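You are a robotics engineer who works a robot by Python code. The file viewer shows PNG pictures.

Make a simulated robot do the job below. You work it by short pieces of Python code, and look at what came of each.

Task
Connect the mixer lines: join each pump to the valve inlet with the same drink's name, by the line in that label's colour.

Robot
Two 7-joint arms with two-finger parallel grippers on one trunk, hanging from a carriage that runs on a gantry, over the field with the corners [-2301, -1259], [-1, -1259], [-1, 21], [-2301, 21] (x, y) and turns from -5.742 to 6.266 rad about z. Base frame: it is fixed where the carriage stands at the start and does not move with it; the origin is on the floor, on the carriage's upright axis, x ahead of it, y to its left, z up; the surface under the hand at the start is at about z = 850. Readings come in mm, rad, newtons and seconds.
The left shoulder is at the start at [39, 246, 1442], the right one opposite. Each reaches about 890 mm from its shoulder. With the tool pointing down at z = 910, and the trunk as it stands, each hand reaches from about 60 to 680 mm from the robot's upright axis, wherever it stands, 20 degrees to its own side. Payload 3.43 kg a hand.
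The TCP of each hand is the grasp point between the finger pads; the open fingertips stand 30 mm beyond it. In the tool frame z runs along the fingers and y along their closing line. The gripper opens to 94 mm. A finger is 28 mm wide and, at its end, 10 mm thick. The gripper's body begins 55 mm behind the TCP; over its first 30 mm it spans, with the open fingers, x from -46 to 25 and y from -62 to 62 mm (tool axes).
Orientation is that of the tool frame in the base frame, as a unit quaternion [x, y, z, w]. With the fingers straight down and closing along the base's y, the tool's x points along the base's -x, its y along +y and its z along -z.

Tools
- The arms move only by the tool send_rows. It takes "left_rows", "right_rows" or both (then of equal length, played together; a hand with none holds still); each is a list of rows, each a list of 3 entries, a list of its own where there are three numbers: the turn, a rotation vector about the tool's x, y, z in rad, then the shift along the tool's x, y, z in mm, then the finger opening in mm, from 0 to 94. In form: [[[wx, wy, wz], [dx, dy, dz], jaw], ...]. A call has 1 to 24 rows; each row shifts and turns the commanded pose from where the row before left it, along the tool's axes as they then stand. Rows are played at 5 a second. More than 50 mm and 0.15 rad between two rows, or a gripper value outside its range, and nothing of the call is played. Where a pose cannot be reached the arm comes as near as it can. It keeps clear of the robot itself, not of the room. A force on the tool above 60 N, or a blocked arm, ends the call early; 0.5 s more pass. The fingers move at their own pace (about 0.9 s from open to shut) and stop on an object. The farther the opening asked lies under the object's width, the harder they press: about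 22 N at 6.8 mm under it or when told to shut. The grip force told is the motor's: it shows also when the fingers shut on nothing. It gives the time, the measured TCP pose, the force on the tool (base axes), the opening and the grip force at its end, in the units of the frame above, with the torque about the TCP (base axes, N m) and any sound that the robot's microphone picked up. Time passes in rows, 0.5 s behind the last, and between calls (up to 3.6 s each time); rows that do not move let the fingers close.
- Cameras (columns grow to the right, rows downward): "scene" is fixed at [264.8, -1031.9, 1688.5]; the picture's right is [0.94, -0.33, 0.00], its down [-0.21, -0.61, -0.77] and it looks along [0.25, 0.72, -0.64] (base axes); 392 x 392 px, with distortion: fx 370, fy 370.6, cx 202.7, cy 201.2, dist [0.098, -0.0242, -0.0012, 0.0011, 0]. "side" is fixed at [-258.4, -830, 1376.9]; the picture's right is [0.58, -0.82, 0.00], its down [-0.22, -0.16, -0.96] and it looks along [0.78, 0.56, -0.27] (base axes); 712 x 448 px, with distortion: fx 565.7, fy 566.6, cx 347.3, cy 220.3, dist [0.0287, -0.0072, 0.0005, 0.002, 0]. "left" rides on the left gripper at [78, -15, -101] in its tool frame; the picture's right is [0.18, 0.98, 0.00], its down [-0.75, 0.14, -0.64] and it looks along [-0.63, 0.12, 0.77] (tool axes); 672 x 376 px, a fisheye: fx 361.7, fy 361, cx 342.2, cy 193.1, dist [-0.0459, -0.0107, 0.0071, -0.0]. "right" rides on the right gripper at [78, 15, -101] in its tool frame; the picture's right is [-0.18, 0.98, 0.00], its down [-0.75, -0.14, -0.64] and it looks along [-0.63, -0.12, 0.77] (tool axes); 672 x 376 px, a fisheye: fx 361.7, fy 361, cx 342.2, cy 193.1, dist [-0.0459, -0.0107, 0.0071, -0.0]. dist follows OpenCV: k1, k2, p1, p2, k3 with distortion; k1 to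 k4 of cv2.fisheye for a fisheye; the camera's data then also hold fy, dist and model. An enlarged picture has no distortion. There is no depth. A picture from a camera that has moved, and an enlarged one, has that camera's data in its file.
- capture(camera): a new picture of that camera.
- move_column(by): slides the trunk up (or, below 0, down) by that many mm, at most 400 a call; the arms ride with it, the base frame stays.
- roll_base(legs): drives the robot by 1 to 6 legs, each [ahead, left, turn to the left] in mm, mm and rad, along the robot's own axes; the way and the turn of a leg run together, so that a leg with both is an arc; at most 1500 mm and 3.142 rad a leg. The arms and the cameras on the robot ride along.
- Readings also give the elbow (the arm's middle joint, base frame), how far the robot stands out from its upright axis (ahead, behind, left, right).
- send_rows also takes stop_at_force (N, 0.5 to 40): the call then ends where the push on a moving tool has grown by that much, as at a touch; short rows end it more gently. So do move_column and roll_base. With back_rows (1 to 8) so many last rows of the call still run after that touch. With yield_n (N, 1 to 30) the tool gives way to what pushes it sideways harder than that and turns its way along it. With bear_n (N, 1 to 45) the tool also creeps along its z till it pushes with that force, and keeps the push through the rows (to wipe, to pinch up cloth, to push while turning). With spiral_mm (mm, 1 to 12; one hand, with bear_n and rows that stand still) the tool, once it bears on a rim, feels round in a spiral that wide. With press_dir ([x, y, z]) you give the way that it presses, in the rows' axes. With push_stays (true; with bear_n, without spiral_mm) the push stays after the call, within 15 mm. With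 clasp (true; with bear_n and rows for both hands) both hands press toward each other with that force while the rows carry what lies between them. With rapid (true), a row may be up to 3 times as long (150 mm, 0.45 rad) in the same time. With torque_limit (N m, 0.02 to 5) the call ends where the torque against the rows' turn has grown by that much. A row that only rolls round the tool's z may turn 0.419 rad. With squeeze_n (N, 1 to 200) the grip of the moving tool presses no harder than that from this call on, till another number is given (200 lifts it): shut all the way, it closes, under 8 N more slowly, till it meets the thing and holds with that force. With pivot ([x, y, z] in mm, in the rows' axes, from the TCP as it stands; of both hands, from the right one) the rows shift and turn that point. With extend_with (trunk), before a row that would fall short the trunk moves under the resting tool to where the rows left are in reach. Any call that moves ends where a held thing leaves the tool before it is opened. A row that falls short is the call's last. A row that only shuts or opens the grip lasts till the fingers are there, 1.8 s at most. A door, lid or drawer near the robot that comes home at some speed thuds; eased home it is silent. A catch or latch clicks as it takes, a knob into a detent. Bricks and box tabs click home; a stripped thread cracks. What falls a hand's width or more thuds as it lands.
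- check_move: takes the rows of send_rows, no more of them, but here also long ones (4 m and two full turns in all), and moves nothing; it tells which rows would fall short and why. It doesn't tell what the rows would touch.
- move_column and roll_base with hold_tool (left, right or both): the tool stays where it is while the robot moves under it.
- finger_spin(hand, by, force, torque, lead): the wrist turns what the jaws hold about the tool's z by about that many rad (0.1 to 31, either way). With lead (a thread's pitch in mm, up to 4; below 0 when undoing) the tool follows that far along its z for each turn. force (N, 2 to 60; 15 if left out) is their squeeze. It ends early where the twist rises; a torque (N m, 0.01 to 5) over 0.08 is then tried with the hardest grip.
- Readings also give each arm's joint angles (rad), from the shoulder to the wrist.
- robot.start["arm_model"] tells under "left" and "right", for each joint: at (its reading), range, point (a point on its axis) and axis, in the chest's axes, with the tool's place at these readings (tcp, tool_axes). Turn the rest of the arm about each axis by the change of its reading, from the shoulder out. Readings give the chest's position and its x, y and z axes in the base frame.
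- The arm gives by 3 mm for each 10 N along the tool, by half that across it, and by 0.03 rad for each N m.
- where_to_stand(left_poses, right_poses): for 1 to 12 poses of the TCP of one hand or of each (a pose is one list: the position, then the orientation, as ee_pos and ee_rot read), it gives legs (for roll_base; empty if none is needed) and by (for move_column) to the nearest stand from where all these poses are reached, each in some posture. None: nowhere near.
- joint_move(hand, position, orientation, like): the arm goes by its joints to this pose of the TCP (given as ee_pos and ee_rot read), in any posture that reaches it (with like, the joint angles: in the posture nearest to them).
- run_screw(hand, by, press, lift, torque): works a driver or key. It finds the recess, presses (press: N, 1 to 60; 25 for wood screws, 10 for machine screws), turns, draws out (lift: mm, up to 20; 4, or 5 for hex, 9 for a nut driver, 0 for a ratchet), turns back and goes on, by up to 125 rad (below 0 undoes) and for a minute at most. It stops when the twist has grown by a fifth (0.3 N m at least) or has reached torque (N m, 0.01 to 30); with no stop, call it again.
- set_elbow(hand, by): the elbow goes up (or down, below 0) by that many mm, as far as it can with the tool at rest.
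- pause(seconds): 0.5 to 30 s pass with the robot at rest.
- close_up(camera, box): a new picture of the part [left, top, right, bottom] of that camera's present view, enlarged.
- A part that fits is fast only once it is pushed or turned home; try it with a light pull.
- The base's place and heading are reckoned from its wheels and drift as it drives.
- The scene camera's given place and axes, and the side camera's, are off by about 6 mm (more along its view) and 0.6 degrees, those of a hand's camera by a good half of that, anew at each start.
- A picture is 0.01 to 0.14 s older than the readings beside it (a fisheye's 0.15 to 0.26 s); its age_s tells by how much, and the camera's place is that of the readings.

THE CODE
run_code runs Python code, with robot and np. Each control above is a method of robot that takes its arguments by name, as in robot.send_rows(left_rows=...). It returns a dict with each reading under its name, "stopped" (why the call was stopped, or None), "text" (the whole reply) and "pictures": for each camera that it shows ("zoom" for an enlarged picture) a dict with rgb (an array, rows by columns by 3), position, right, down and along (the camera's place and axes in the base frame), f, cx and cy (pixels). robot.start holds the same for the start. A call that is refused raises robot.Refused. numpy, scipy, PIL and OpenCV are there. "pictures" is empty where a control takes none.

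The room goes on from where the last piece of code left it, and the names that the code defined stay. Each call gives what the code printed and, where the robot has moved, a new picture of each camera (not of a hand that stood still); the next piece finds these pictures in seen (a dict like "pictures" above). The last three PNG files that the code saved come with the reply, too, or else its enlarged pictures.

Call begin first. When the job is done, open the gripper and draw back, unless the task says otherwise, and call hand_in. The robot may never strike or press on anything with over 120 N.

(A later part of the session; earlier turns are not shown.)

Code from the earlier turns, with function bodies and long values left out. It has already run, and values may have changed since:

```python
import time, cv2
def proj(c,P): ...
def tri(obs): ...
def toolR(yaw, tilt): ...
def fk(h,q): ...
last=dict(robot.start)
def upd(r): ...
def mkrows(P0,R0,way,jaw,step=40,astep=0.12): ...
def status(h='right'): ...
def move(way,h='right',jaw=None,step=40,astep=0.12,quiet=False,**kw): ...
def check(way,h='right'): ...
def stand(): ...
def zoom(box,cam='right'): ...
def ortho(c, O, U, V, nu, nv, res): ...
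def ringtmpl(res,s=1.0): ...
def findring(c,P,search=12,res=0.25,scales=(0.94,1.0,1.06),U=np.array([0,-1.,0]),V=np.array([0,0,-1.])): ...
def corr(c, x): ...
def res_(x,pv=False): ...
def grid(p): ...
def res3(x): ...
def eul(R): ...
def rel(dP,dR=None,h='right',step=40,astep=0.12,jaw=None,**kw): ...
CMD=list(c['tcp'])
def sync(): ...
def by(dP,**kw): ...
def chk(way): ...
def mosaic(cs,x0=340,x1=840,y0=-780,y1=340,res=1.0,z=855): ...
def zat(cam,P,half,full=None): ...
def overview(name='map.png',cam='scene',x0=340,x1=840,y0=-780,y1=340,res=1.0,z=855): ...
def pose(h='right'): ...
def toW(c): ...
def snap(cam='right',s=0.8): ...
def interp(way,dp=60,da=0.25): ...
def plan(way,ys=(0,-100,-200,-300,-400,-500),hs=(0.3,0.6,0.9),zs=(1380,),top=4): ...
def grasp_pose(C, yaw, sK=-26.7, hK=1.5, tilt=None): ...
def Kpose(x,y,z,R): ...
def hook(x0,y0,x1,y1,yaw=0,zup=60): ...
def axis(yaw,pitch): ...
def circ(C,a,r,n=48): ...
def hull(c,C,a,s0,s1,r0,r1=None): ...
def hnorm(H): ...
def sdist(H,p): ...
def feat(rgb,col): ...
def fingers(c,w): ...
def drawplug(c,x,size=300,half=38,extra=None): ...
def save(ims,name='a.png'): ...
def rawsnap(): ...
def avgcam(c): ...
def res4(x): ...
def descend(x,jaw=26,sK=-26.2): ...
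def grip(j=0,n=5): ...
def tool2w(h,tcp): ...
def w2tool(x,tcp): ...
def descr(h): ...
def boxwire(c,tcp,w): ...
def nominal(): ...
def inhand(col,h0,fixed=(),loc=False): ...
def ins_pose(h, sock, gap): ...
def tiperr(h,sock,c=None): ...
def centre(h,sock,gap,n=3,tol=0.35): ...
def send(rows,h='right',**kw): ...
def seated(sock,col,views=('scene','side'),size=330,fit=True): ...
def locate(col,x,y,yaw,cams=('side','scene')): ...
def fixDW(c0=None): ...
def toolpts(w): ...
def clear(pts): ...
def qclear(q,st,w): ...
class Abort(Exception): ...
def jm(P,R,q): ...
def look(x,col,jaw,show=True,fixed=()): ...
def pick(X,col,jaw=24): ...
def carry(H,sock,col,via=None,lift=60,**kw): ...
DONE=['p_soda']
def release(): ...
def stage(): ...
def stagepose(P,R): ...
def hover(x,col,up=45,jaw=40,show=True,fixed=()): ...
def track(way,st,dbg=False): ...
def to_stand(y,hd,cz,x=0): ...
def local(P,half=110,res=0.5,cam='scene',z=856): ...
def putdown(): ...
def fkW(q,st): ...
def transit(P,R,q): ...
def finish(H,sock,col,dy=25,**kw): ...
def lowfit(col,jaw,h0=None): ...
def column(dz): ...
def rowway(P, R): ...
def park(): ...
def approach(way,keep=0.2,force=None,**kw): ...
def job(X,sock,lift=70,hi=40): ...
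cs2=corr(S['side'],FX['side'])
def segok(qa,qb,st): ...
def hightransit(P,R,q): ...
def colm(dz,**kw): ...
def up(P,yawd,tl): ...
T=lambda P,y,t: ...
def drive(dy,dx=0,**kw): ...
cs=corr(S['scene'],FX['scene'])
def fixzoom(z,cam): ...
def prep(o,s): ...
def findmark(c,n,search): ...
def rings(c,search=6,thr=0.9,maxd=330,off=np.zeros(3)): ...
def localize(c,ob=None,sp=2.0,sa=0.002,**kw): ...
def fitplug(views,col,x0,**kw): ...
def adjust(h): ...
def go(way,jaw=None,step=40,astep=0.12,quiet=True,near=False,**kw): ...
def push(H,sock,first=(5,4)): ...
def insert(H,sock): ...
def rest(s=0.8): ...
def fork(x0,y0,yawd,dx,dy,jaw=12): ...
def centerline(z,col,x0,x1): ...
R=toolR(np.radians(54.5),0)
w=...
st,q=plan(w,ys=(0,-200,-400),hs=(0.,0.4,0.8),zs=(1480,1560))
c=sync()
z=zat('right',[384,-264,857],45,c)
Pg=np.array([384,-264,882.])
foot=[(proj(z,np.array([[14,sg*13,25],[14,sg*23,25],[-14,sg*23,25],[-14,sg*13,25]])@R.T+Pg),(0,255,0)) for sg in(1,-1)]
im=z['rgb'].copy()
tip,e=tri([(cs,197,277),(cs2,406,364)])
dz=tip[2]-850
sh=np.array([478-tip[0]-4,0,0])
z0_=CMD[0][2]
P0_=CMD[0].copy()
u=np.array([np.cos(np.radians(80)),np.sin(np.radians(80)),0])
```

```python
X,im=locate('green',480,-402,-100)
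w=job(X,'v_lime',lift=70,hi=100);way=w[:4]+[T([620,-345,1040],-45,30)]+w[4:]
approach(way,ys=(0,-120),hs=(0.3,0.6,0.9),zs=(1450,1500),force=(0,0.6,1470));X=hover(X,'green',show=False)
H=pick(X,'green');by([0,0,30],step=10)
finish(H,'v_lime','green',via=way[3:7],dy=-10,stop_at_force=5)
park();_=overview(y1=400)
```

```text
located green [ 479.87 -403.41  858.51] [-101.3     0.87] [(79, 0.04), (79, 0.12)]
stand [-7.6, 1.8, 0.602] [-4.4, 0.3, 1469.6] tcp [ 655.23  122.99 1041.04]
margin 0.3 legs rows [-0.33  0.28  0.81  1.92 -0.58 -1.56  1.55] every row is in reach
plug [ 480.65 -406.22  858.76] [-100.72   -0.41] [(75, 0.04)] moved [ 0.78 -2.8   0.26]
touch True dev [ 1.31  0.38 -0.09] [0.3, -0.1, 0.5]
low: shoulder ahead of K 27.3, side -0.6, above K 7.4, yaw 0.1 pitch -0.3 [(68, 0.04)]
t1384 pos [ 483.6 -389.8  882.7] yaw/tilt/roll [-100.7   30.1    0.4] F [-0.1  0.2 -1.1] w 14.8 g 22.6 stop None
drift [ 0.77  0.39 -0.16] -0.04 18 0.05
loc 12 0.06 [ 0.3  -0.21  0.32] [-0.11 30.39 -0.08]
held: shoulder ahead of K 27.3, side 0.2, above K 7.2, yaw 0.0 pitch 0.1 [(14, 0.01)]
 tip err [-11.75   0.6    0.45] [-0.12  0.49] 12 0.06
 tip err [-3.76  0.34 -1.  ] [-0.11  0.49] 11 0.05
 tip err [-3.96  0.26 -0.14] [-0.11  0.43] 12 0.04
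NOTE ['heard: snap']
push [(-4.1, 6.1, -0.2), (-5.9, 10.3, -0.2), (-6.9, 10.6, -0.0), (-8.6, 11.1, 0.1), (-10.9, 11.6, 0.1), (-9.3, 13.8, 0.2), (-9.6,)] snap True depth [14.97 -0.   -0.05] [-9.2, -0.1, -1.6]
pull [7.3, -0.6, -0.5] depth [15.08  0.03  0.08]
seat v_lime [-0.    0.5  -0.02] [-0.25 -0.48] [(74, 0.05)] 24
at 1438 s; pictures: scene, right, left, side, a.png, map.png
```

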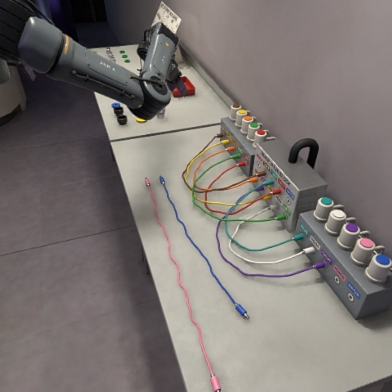

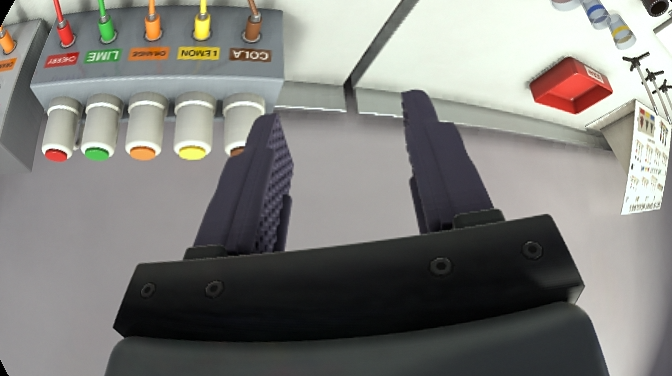

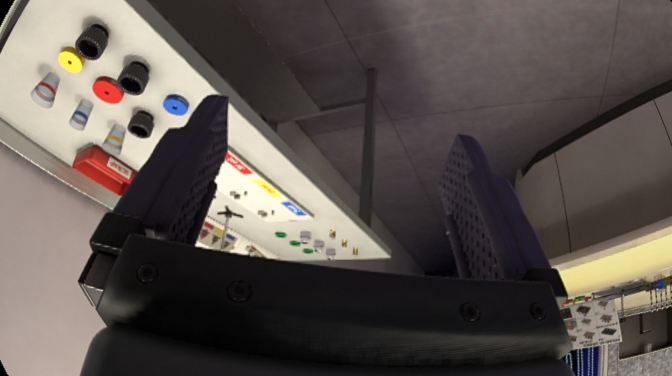

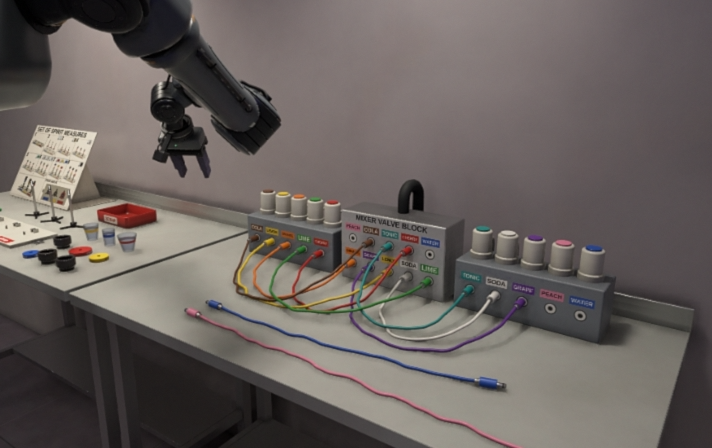

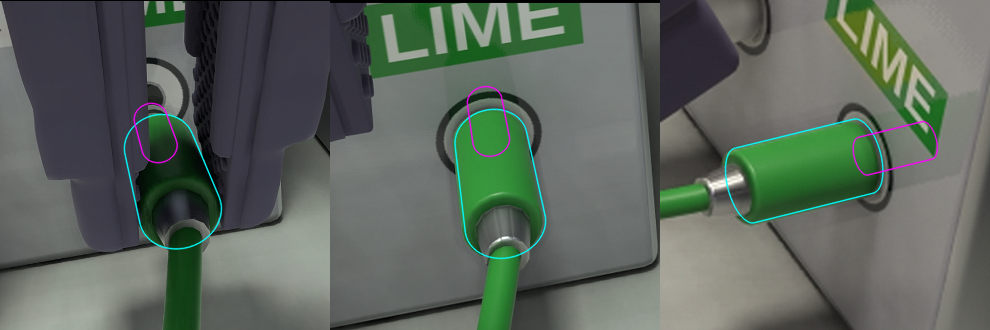

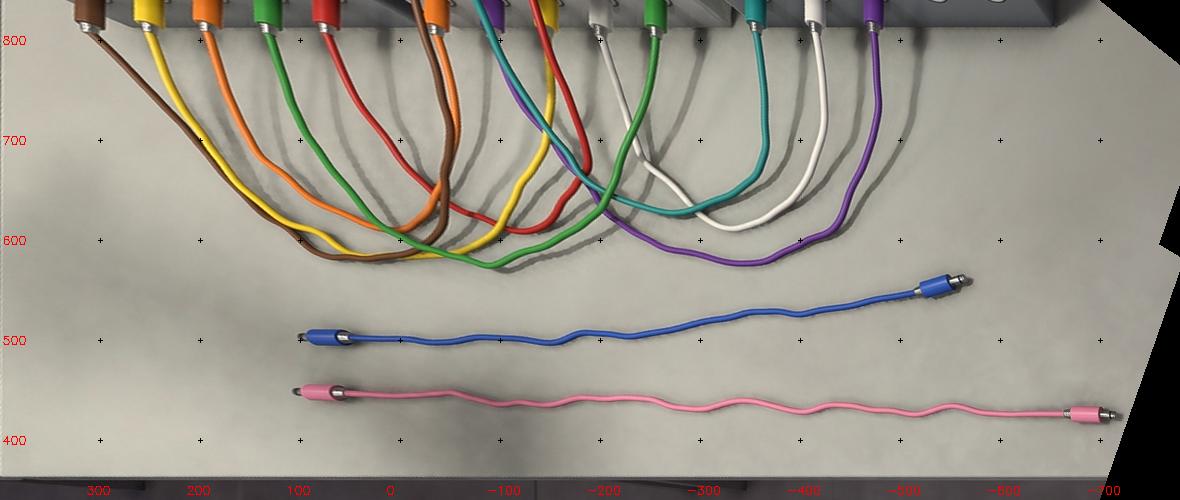

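```python
X,im=locate('blue',503,70,88)
w=job(X,'v_water',lift=90,hi=60);way=w[:4]+[T([620,-110,1070],40,30)]+w[4:]
approach(way,ys=(-100,-220,-340),hs=(0.6,0.9),zs=(1420,1480),keep=0.3);X=hover(X,'blue',show=False)
H=pick(X,'blue');by([0,0,30],step=10)
finish(H,'v_water','blue',via=way[3:7],dy=-10)
park();_=overview(y1=400)
```

```text
located blue [502.    65.11 858.73] [88.44 -0.97] [(76, 0.04), (76, 0.09)]
margin 0.5 legs rows [ 0.44  1.05 -0.71  1.95 -1.03 -0.3   1.08] every row is in reach
plug [502.8   64.78 858.04] [89.24 -0.83] [(75, 0.03)] moved [ 0.79 -0.33 -0.69]
touch True dev [ 0.46 -0.92 -0.36] [0.5, 0.3, 0.1]
low: shoulder ahead of K 27.9, side -0.3, above K 7.6, yaw -0.2 pitch -0.6 [(73, 0.02)]
t1452 pos [503.3  47.7 883.7] yaw/tilt/roll [89.4 30.1  0.2] F [ 0.1  0.2 -0.1] w 14.6 g 22.0 stop None
drift [-0.86  0.15  0.07] 0.02 24 0.07
loc 24 0.08 [-0.12 -0.47  0.16] [ 0.17 30.61  0.  ]
held: shoulder ahead of K 27.9, side 0.5, above K 7.6, yaw 0.3 pitch -0.3 [(14, 0.03)]
 tip err [-12.08   0.48   0.36] [0.52 0.34] 24 0.08
 tip err [-4.18  0.28  0.41] [0.53 0.33] 24 0.07
 tip err [-4.55 -0.72 -0.72] [0.52 0.3 ] 23 0.07
 tip err [-3.31 -0.02  0.13] [0.51 0.29] 23 0.07
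NOTE ['heard: snap']
push [(-4.5, 7.1, -0.8), (-6.4, 9.3, -0.8), (-7.0, 9.6, -0.6), (-9.9, 10.7, -0.5), (-8.8, 10.9, -0.0), (-11.6, 11.6, 0.3), (-7.8,)] snap True depth [15.63  0.32 -0.1 ] [-11.6, -1.1, -2.0]
pull [2.3, 1.0, 2.4] depth [15.48  0.33  0.09]
Traceback (most recent call last):
  File "code96", line 5, in <module>
    finish(H,'v_water','blue',via=way[3:7],dy=-10)
    ~~~~~~^^^^^^^^^^^^^^^^^^^^^^^^^^^^^^^^^^^^^^^^
  File "code47", line 26, in finish
    H=carry(H,sock,col,**kw);insert(H,sock);release();by([-25,dy,15],jaw=50)
                             ~~~~~~^^^^^^^^
  File "code81", line 30, in insert
    push(H,sock)
    ~~~~^^^^^^^^
  File "code81", line 21, in push
    if e2[0]<e[0]-0.5 or last['right_contact_force'][0]<3.5: raise Abort('gave under pull')
                                                             ^^^^^^^^^^^^^^^^^^^^^^^^^^^^^^
Abort: gave under pull
at 1486 s; pictures: scene, right, side, 2280_zoom.png, 2289_zoom.png, 2299_zoom.png
```

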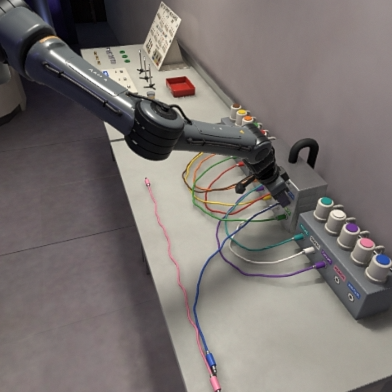

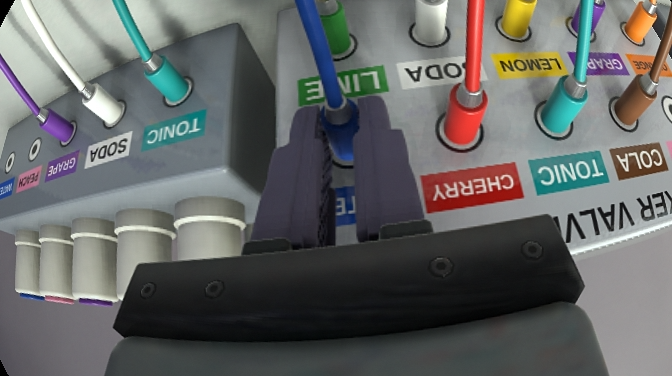

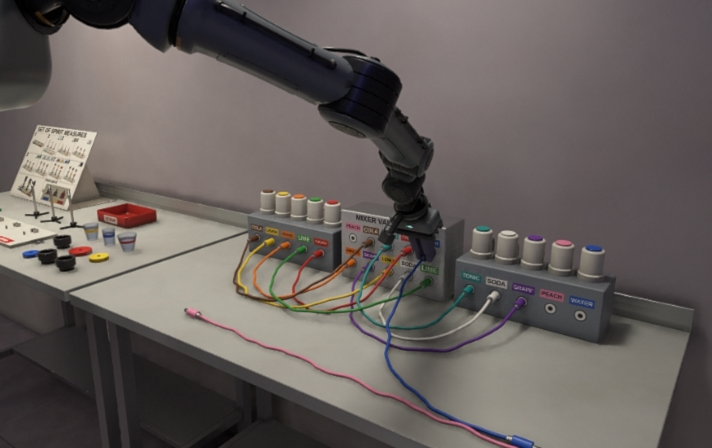

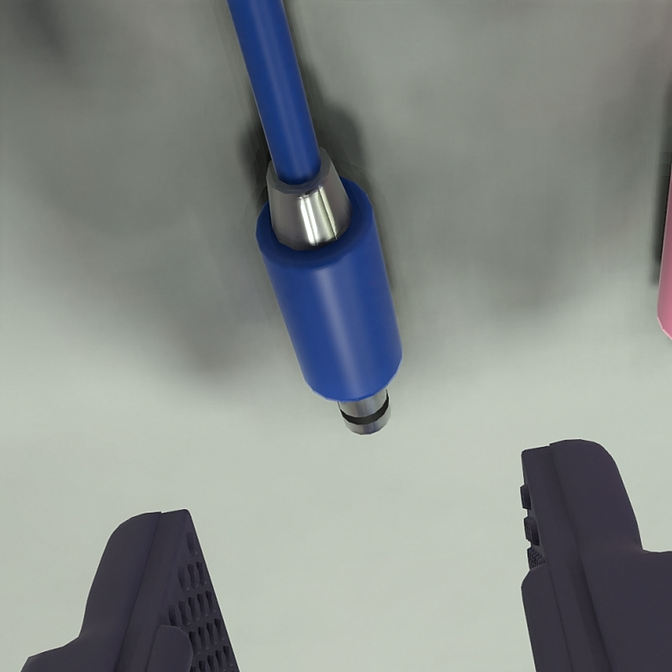

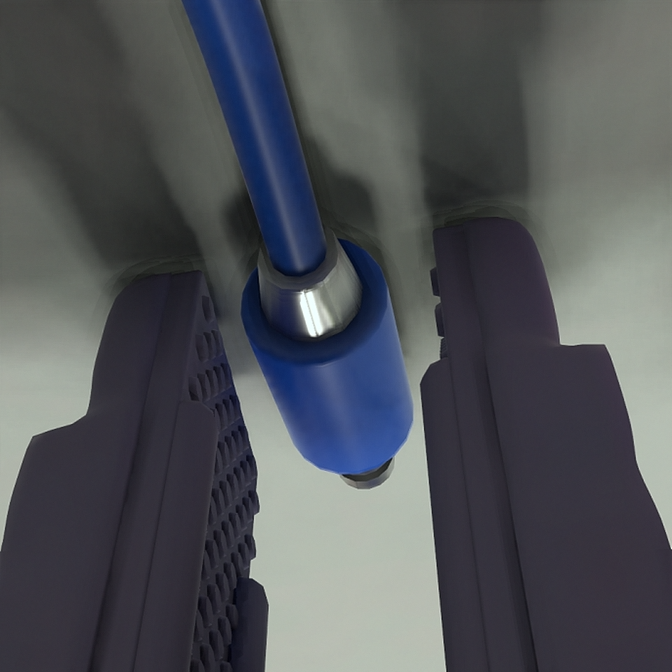

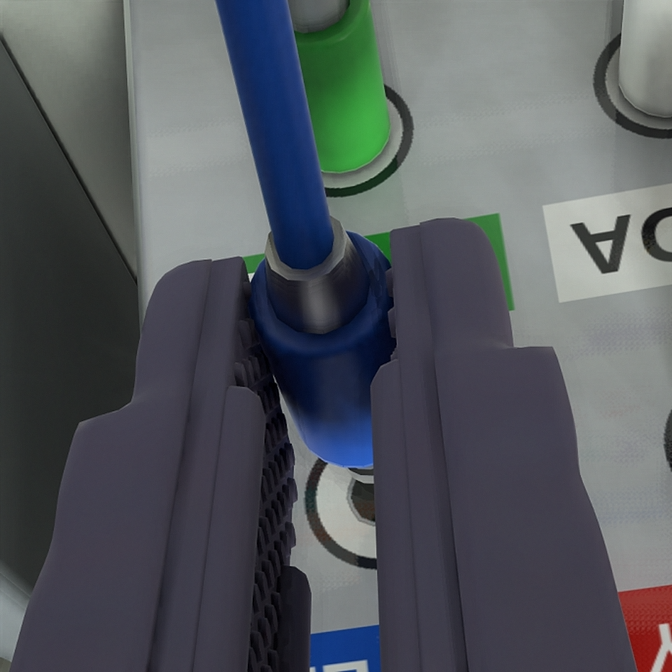

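```python
for i in range(5):
    by([-1,0,0],step=1,near=True);e,x,c=tiperr(H,'v_water');print(e,last['right_contact_force'])
    if last['right_contact_force'][0]>5.5: break
if e[0]<15: raise Abort('gave')
DONE.append('v_water');release();by([-25,-10,15],jaw=50)
save(seated('v_water','blue',views=('scene',)))
park();_=overview(y1=400)
```

```text
[15.42 -0.67 -0.07] [4.4, 1.2, 1.6]
[15.39 -0.68 -0.01] [6.6, -0.1, -0.1]
seat v_water [ 0.3   0.35 -0.  ] [ 0.11 -0.08] [(74, 0.01)] 23
at 1499 s; pictures: scene, right, side, a.png, map.png
```

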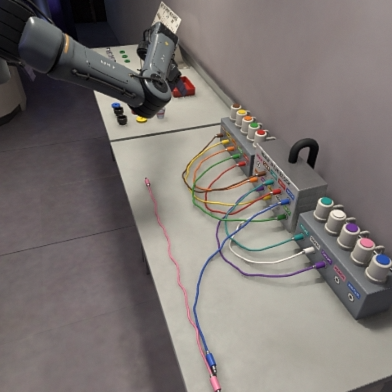

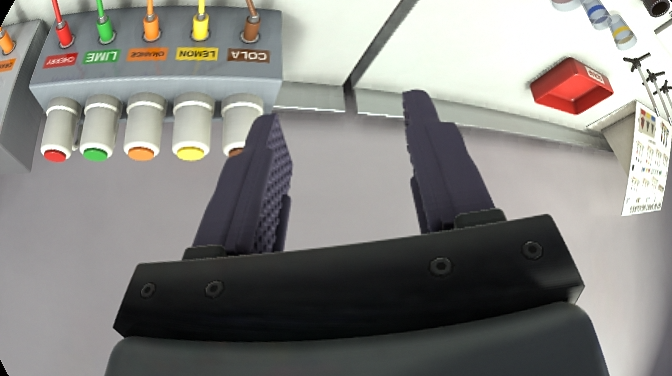

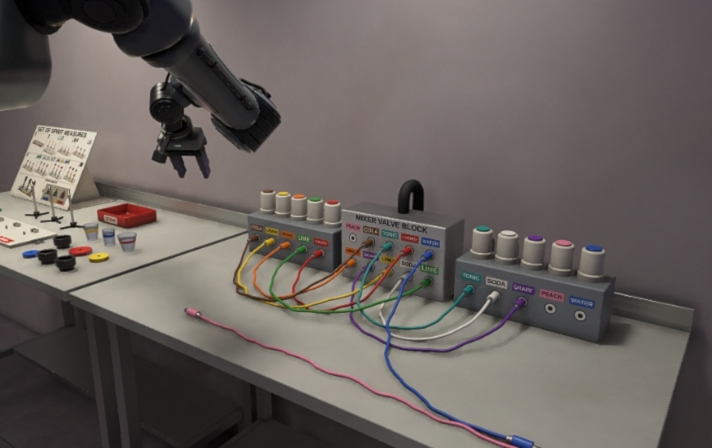

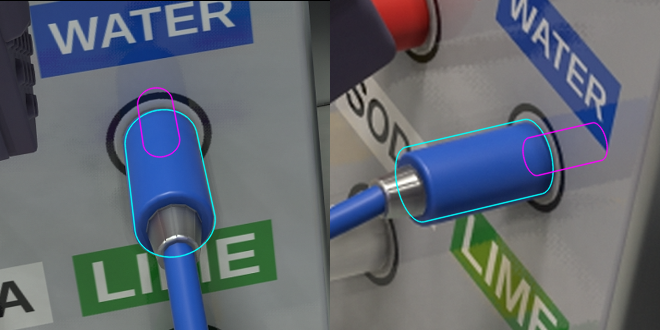

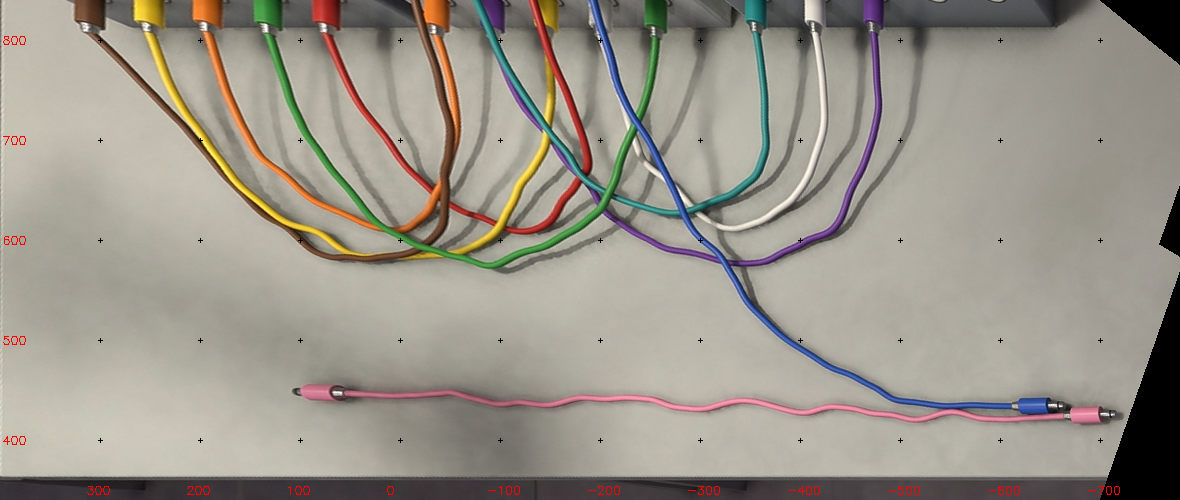

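```python
def tubex(col,x,ys,z=853.3):
    zz=zat('scene',[x,np.mean(ys),z],80);o=ortho(zz,[x,np.mean(ys),z],[0,-1,0],[-1,0,0],401,301,0.3);m=feat(o,col)>0.6;out=[]
    for y in ys:
        v=np.nonzero(m[:,int(200+(np.mean(ys)-y)/0.3)])[0];out.append(round(float(x-(v.mean()-150)*0.3),1))
    return out
ys=[-490,-500,-510,-520,-530];bx=tubex('blue',440,ys);print(bx,tubex('pink',440,ys))
x0=bx[2];yw=np.arctan2(-20,bx[3]-bx[1]);print(np.degrees(yw))
R=toolR(yw,np.radians(10));R2=toolR(yw+0.25,np.radians(10))
Pg=np.array([x0,-510,850.])-R@[0,0,30]+[0,0,2.4]
w=[(Pg+[0,0,75],R),(Pg,R),(Pg+[0,0,15],R),(Pg+[105,-15,15],R2),(Pg+[105,-15,80],R2)]
w2=job(np.array([530,-640,858,-1.6,0]),'p_water',lift=70,hi=40)
st,q=plan(w+w2,ys=(-100,-220,-340),hs=(0.3,0.6,0.9),zs=(1400,1480))
approach(w,force=st);go([(Pg+[0,0,14],R)],jaw=13);sync()
go([(Pg+[0,0,12],R),(Pg+[0,0,-4],R)],step=2,stop_at_force=2.5,quiet=False);print(Pg)
if not last['stopped'] or CMD[0][2]>Pg[2]+2.5: raise Abort('touch')
by([0,0,1.0]);grip(3,5);status()
go(w[2:4],step=6,astep=0.04,stop_at_force=4,quiet=False)
by([0,0,-19],step=2,stop_at_force=2.5);by([0,0,1]);grip(18,4);sync();by([0,0,90],step=15)
by([40,90,60]);rest();save([local([500,-620],130)])
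```

```text
[443.0, 440.0, 438.9, 437.9, 436.4] [426.1, 423.8, 421.7, 421.7, 424.1]
-95.99409294910853
now -1.00 [((-220, 0.6, 1480), 0.33), ((-340, 0.6, 1480), 0.27), ((-340, 0.3, 1480), 0.23), ((-100, 0.9, 1400), 0.21)]
stand [-1.7, -216.9, 0.597] [-0.7, -219.1, 1468.8] tcp [ 623.35   29.92 1128.4 ]
margin 0.31 legs rows [-0.21  0.23  0.67  1.98 -0.95 -1.73  1.93] every row is in reach
t1511 pos [ 440.1 -505.2  887.4] yaw/tilt/roll [-95.9  10.2  -0.2] F [-1.3 -0.2  0.8] w 13.7 g 0.1 stop stopped in row 6 (right hand): the force on the tool changed by as much as was asked; the commanded pose now lies on the row's line, as far along as the tool got
[ 439.44 -504.82  881.94]
Traceback (most recent call last):
  File "code98", line 15, in <module>
    if not last['stopped'] or CMD[0][2]>Pg[2]+2.5: raise Abort('touch')
                                                   ^^^^^^^^^^^^^^^^^^^^
Abort: touch
at 1511 s; pictures: scene, right, left, side, 2382_zoom.png, 2383_zoom.png
```

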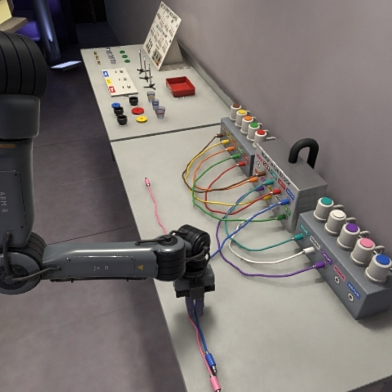

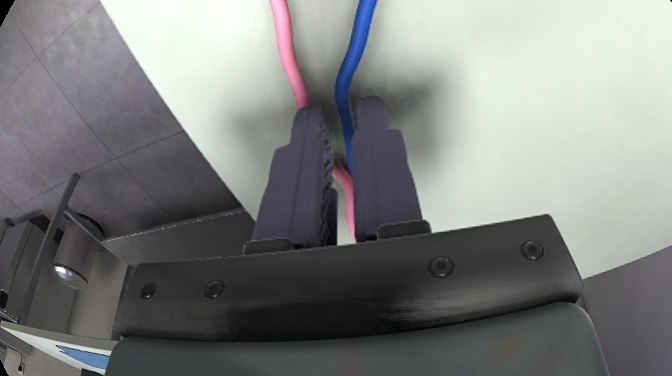

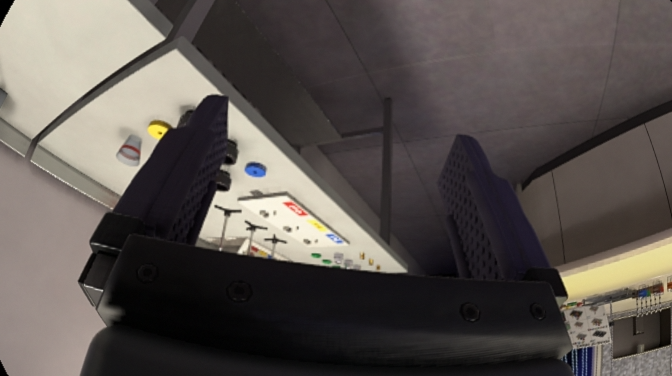

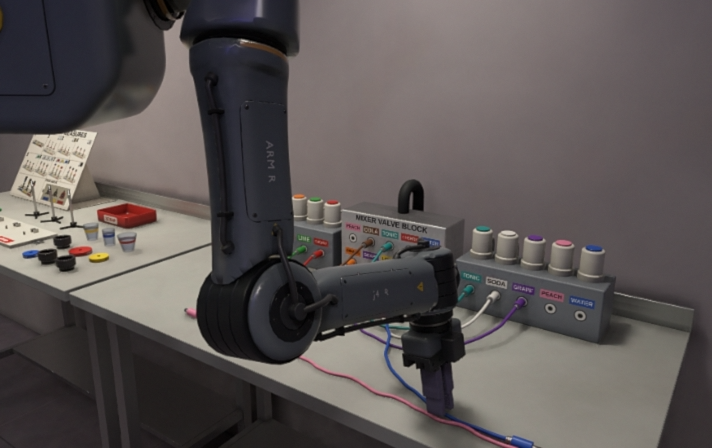

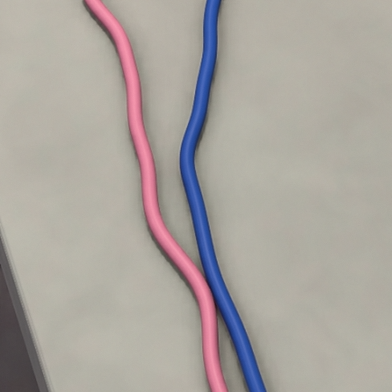

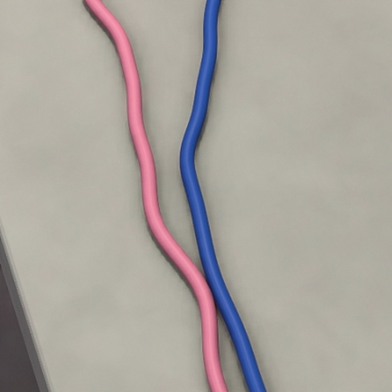

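```python
by([0,0,45],step=10);c=sync()
z=zat('right',[445,-480,853],45,c);o=ortho(z,[445,-480,853.3],[0,-1,0],[-1,0,0],301,301,0.3);tb={}
for col in('blue','pink'):
    m=feat(o,col)>0.6;tb[col]=[round(float(445-(np.nonzero(m[:,int(150+(-480-y)/0.3)])[0].mean()-150)*0.3),1) for y in(-455,-465,-475,-485,-495)]
print(tb)
b=tb['blue'];yw=np.arctan2(-20,b[3]-b[1]);print(np.degrees(yw))
R=toolR(yw,np.radians(10));R2=toolR(yw+0.3,np.radians(10))
Pg=np.array([b[2]+1.5,-475,850.])-R@[0,0,30]+[0,0,2.4]
if b[2]-tb['pink'][2]<21: raise Abort('narrow')
w=[(Pg+[0,0,40],R),(Pg,R),(Pg+[0,0,15],R),(Pg+[100,-30,15],R2),(Pg+[100,-30,80],R2)];t=chk(w);print(t)
if 'every row' not in t: raise Abort('reach')
go([w[0],(Pg+[0,0,14],R)],jaw=14);sync()
go([(Pg+[0,0,12],R),(Pg+[0,0,-4],R)],step=2,stop_at_force=2.5,quiet=False);print(Pg)
if not last['stopped'] or CMD[0][2]>Pg[2]+2.5: raise Abort('touch')
by([0,0,1.0]);grip(3,5);status()
go(w[2:4],step=6,astep=0.04,stop_at_force=4,quiet=False)
by([0,0,-19],step=2,stop_at_force=2.5);by([0,0,1]);grip(18,4);sync();by([0,0,90],step=15)
by([60,90,50]);rest();save([local([500,-620],130)])
```

```text
code99:4: RuntimeWarning: Mean of empty slice.
  m=feat(o,col)>0.6;tb[col]=[round(float(445-(np.nonzero(m[:,int(150+(-480-y)/0.3)])[0].mean()-150)*0.3),1) for y in(-455,-465,-475,-485,-495)]
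numpy/_core/_methods.py:144: RuntimeWarning: invalid value encountered in scalar divide
  ret = ret.dtype.type(ret / rcount)
{'blue': [nan, 461.4, 456.6, 450.2, 444.4], 'pink': [433.8, 431.2, 429.2, 428.6, 427.4]}
-119.24882633654695
every row is in reach
t1518 pos [ 460.1 -470.   882.5] yaw/tilt/roll [-119.2   10.2    0.1] F [0.2 0.  0.4] w 13.6 g 0.1 stop stopped in row 10 (right hand): the force on the tool changed by as much as was asked; the commanded pose now lies on the row's line, as far along as the tool got
[ 460.65 -470.45  881.94]
t1520 pos [ 458.5 -471.3  883.7] yaw/tilt/roll [-119.2   10.2    0.1] F [ 0.2 -0.1 -0.1] w 5.6 g 7.2 stop None
t1525 pos [ 559.2 -502.   896.4] yaw/tilt/roll [-102.4   10.1   -0.1] F [-0.5 -0.1  0.1] w 5.6 g 7.0 stop None
at 1535 s; pictures: scene, right, side, a.png
```

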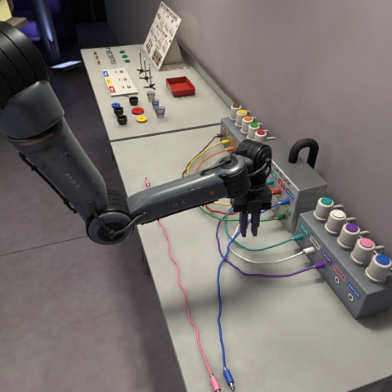

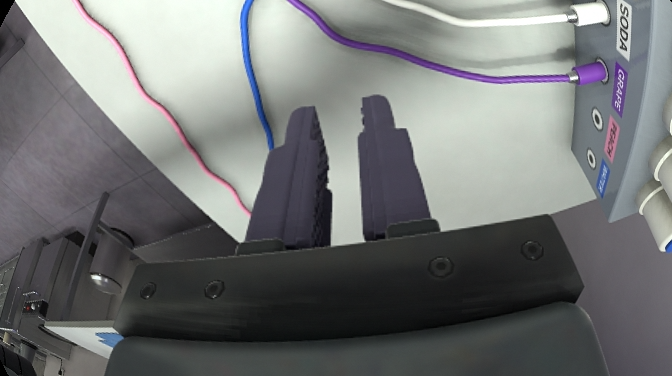

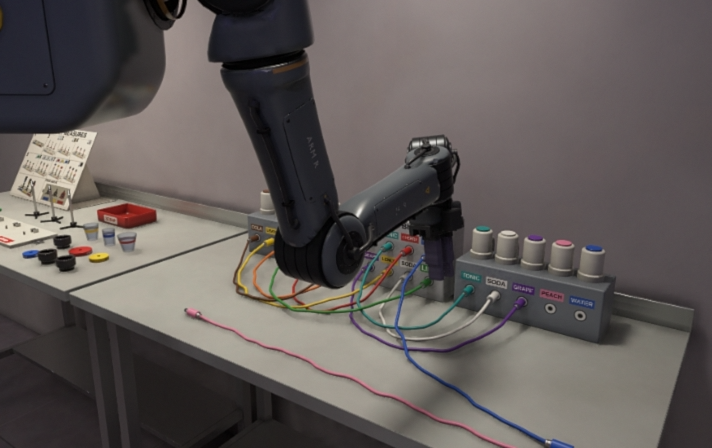

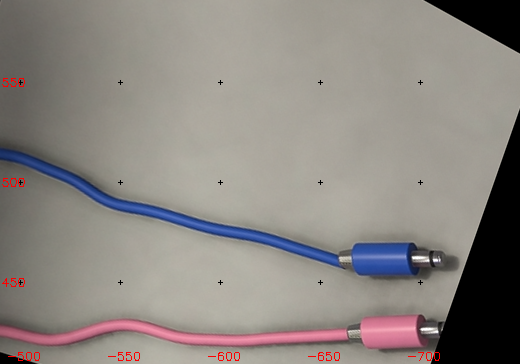

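```python
X,im=locate('blue',461,-683,-90)
way=job(X,'p_water',lift=80,hi=70)
approach(way,ys=(-100,-220,-340),hs=(0.3,0.6,0.9),zs=(1400,1470),keep=0.3);X=hover(X,'blue',show=False)
H=pick(X,'blue',jaw=22);by([0,0,30],step=10)
finish(H,'p_water','blue',via=way[3:6],dy=10)
park();_=overview(y1=400)
```

```text
located blue [ 457.6  -684.26  858.38] [-89.89   0.33] [(52, 0.03), (81, 0.09)]
margin 0.49 legs rows [-0.31  0.08  1.11  2.06 -0.71 -1.8   1.8 ] every row is in reach
plug [ 458.84 -684.06  859.47] [-89.97  -1.79] [(75, 0.03)] moved [1.24 0.2  1.09]
touch True dev [ 0.14  0.21 -0.54] [0.5, 0.5, 0.4]
low: shoulder ahead of K 28.1, side -0.6, above K 7.5, yaw -0.2 pitch -0.7 [(73, 0.01)]
t1548 pos [ 458.9 -667.7  885. ] yaw/tilt/roll [-89.8  30.1   0. ] F [ 0.2  0.5 -0.3] w 14.4 g 21.9 stop None
drift [ 0.57 -0.17  0.07] 0.05 11 0.05
loc 9 0.07 [-0.23  0.24 -0.66] [ 0.25 31.13  0.21]
held: shoulder ahead of K 28.1, side 0.3, above K 7.5, yaw 0.2 pitch 0.2 [(14, 0.01)]
 tip err [-12.01   1.58   0.15] [0.59 1.32] 9 0.06
 tip err [-3.65 -0.19  0.01] [ 0.09 -0.29] 9 0.06
NOTE ['heard: snap']
push [(-2.4, 7.3, -0.2), (-5.1, 9.7, -0.1), (-9.1, 10.1, 0.1), (-9.8, 10.9, 0.2), (-12.0, 11.7, 0.0), (-8.8, 14.0, 0.2), (-8.3,)] snap True depth [15.52  0.08 -0.54] [-9.2, 0.7, 0.2]
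pull [7.2, -1.0, -0.5] depth [15.51  0.12 -0.38]
seat p_water [0.49 0.39 0.03] [-0.02 -0.15] [(74, 0.04)] 12
at 1589 s; pictures: scene, right, side, a.png, map.png
```

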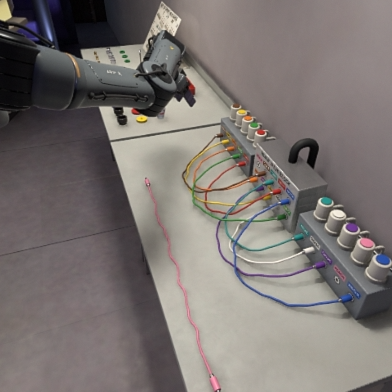

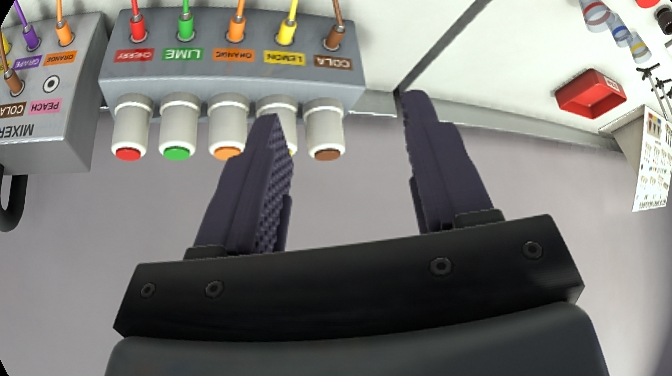

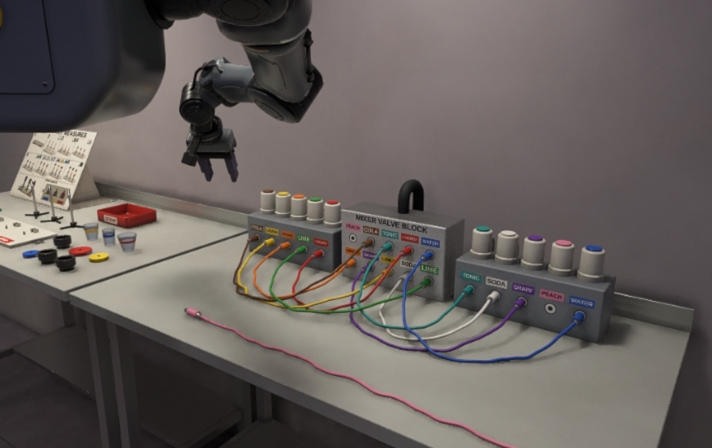

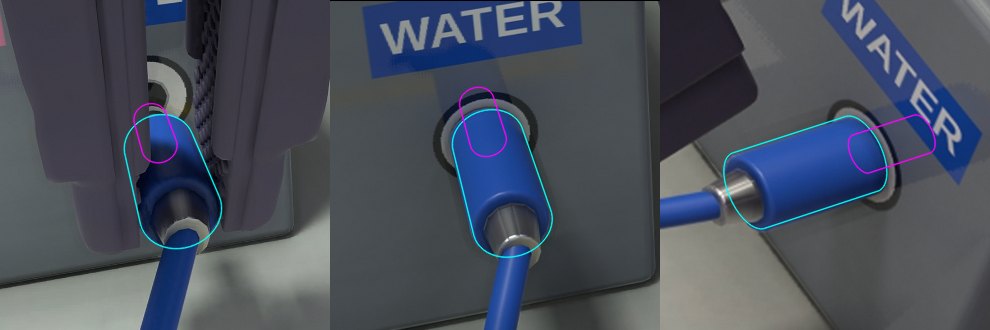

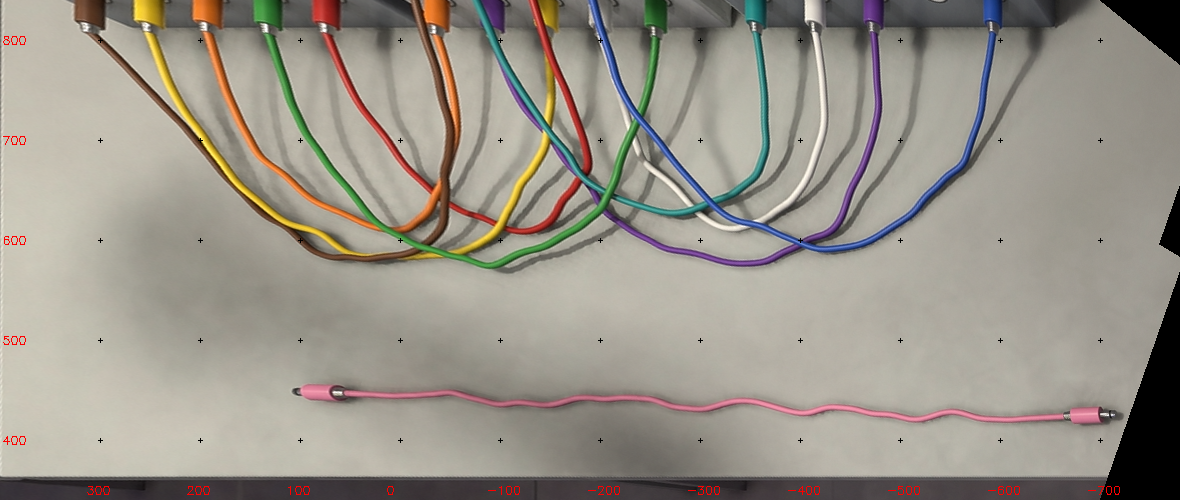

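```python
X,im=locate('pink',425,-688,-89,cams=('scene',))
w=job(X,'p_peach',lift=70,hi=110);way=w[:4]+[T([570,-665,1030],-55,30),T([700,-610,1060],-20,30)]+w[4:]
approach(way,ys=(-100,-220,-340),hs=(0.3,0.6,0.9),zs=(1400,1470),keep=0.25);X=hover(X,'pink',show=False)
H=pick(X,'pink');by([0,0,30],step=10)
finish(H,'p_peach','pink',via=way[3:8],dy=0)
park();_=overview(y1=400)
```

```text
located pink [ 424.62 -688.52  858.47] [-87.95   1.25] [(81, 0.09)]
margin 0.52 legs rows [-0.36 -0.    1.15  2.14 -0.67 -1.76  1.7 ] every row is in reach
plug [ 427.32 -687.3   859.97] [-87.85  -2.22] [(75, 0.03)] moved [2.7  1.22 1.5 ]
touch True dev [0.13 0.33 0.97] [0.1, -0.1, -0.1]
low: shoulder ahead of K 29.4, side -0.6, above K 7.9, yaw -0.0 pitch -0.1 [(73, 0.05)]
low: shoulder ahead of K 28.4, side -0.2, above K 7.9, yaw 0.0 pitch -0.2 [(73, 0.05)]
t1605 pos [ 425.8 -672.5  882.9] yaw/tilt/roll [-87.7  30.1  -0.4] F [0.  0.5 0.3] w 14.4 g 21.6 stop None
drift [-0.18  1.05 -0.54] -0.01 8 0.04
loc 7 0.07 [ 0.85 -0.48 -0.92] [ 0.37 30.41 -0.14]
held: shoulder ahead of K 28.5, side 0.4, above K 8.0, yaw 0.4 pitch 0.4 [(13, 0.0)]
 tip err [-10.98   0.54  -0.42] [0.69 0.8 ] 7 0.08
 tip err [-4.46  0.2   0.09] [-0.24 -0.05] 9 0.06
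NOTE ['heard: snap']
push [(-2.4, 5.0, -0.3), (-4.4, 8.3, -0.4), (-6.9, 8.7, -0.4), (-8.3, 9.4, -0.4), (-8.8, 9.9, -0.3), (-10.2, 10.7, -0.1), (-8.9, 13.3, 0.8), (-9.0,)] snap True depth [14.94  0.3   0.18] [-8.8, 0.8, -2.3]
pull [5.2, 0.5, 2.0] depth [15.11  0.33  0.15]
seat p_peach [0.38 0.68 0.14] [-0.52  0.47] [(75, 0.04)] 11
at 1649 s; pictures: scene, side, a.png, map.png
```

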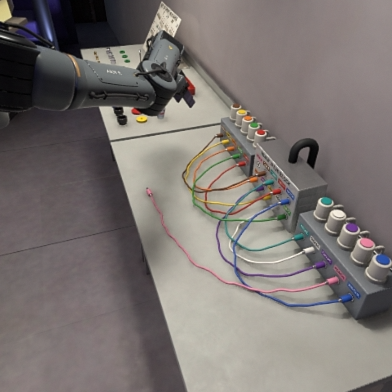

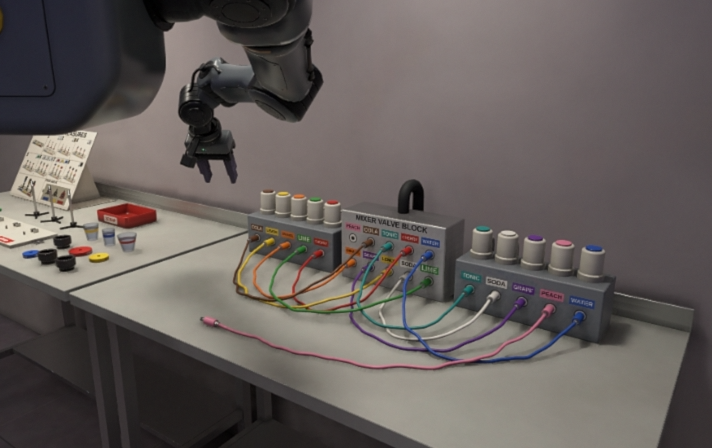

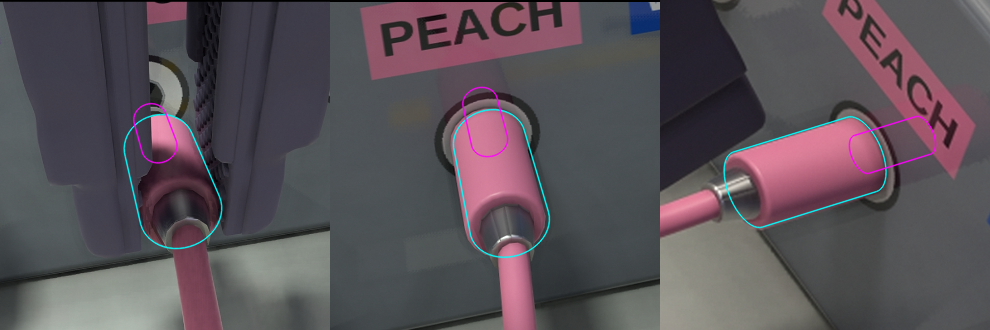

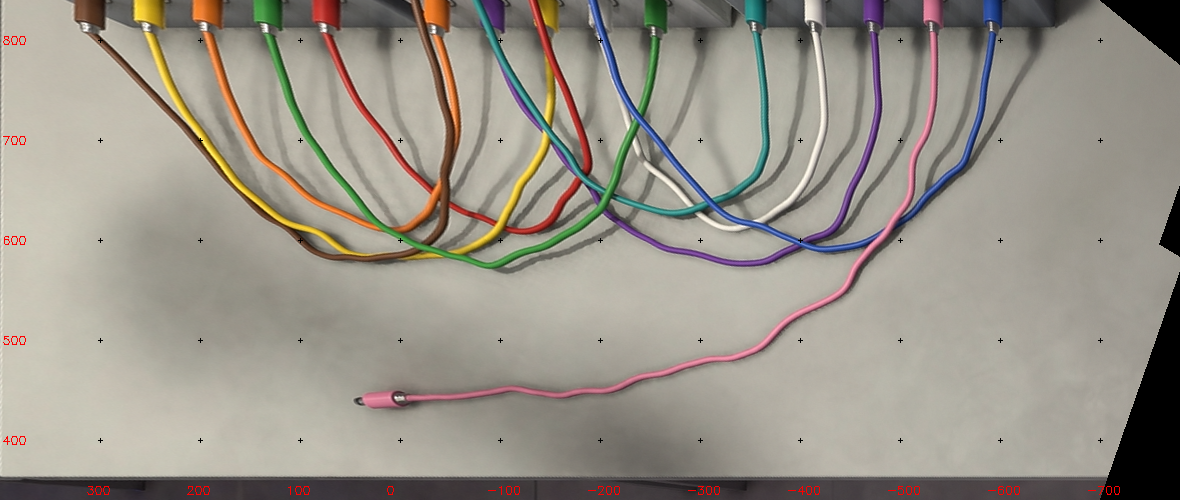

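```python
print(len(DONE), DONE); rest(); status()
X,im=locate('pink',441,12,96)
w=job(X,'v_peach',lift=90,hi=60);way=w[:4]+[T([590,-40,1060],45,30)]+w[4:]
approach(way,ys=(0,-120,-240),hs=(0.6,0.9,1.1),zs=(1450,1520),keep=0.25);X=hover(X,'pink')
```

```text
19 ['p_soda', 'v_soda', 'p_grape', 'v_grape', 'v_cherry', 'p_cherry', 'v_lemon', 'p_orange', 'v_orange', 'p_tonic', 'v_tonic', 'p_lemon', 'v_cola', 'p_cola', 'p_lime', 'v_lime', 'v_water', 'p_water', 'p_peach']
t1650 pos [ 616.   155.  1129.7] yaw/tilt/roll [28.9 35.1  0.3] F [ 0.1 -0.2 -0.1] w 50.4 g 0.0 stop None
located pink [440.23   8.95 858.72] [93.68 -0.16] [(76, 0.05), (75, 0.03)]
margin 0.32 legs rows [ 0.87  0.67 -1.18  1.79 -1.04 -0.45  1.28] every row is in reach
resync [-2.09 -0.43  0.2 ] [ 0.16 -0.23 -0.02]
plug [441.21   8.28 858.91] [93.8  -1.01] [(75, 0.03)] moved [ 0.98 -0.67  0.19]
at 1655 s; pictures: scene, right, side, a.png
```

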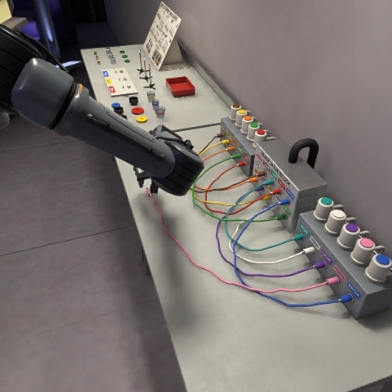

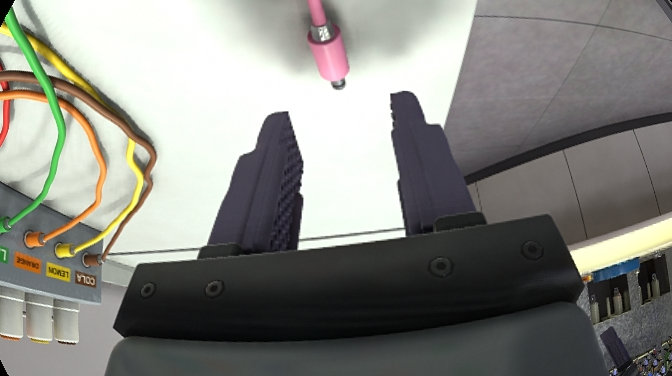

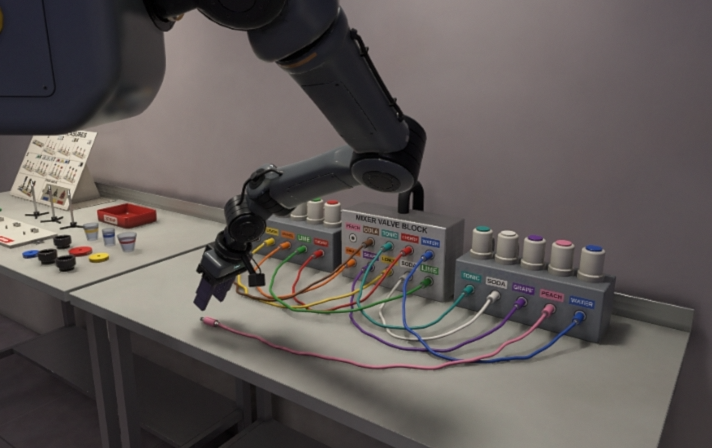

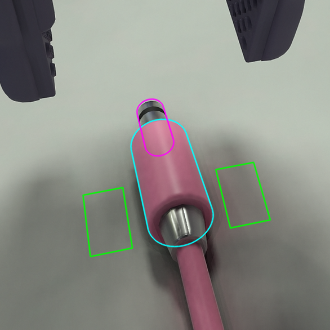

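```python
H=pick(X,'pink');by([0,0,30],step=10);print(chk(way[3:]))
finish(H,'v_peach','pink',via=way[3:7],dy=10,stop_at_force=5)
park();_=overview(y1=400)
```

```text
touch True dev [-0.44 -0.94 -0.48] [-0.1, -0.4, 0.3]
low: shoulder ahead of K 28.7, side 0.4, above K 7.5, yaw 0.1 pitch -0.3 [(73, 0.01)]
low: shoulder ahead of K 27.7, side 0.7, above K 7.5, yaw 0.1 pitch -0.2 [(73, 0.01)]
t1663 pos [442.6  -6.9 882.8] yaw/tilt/roll [94.1 30.3 -0.2] F [ 0.1  0.8 -0.4] w 14.9 g 21.9 stop None
every row is in reach
drift [-0.4  -0.35 -0.49] -0.12 22 0.06
loc 22 0.07 [-0.36  0.21 -0.04] [ 0.07 30.37 -0.13]
held: shoulder ahead of K 27.8, side 0.5, above K 7.6, yaw 0.6 pitch 0.2 [(17, 0.01)]
 tip err [-12.16   0.31   0.42] [0.61 0.55] 22 0.07
 tip err [-4.31  0.28 -0.51] [0.63 0.48] 21 0.07
 tip err [-4.28  0.18 -0.49] [0.62 0.48] 22 0.08
 tip err [-3.31 -0.17  0.4 ] [0.61 0.43] 22 0.08
NOTE ['heard: snap']
push [(-2.8, 7.4, 0.1), (-6.8, 9.8, 0.1), (-7.8, 10.4, 0.2), (-10.6, 11.2, 0.3), (-10.8, 11.6, 0.3), (-9.0,)] snap True depth [14.68  0.42  0.22] [-8.9, -0.1, 0.4]
pull [5.7, 2.7, -0.5] depth [14.71  0.35  0.3 ]
seat v_peach [-0.18  0.18  0.29] [0.5  0.45] [(74, 0.08)] 19
at 1712 s; pictures: scene, right, side, a.png, map.png
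```

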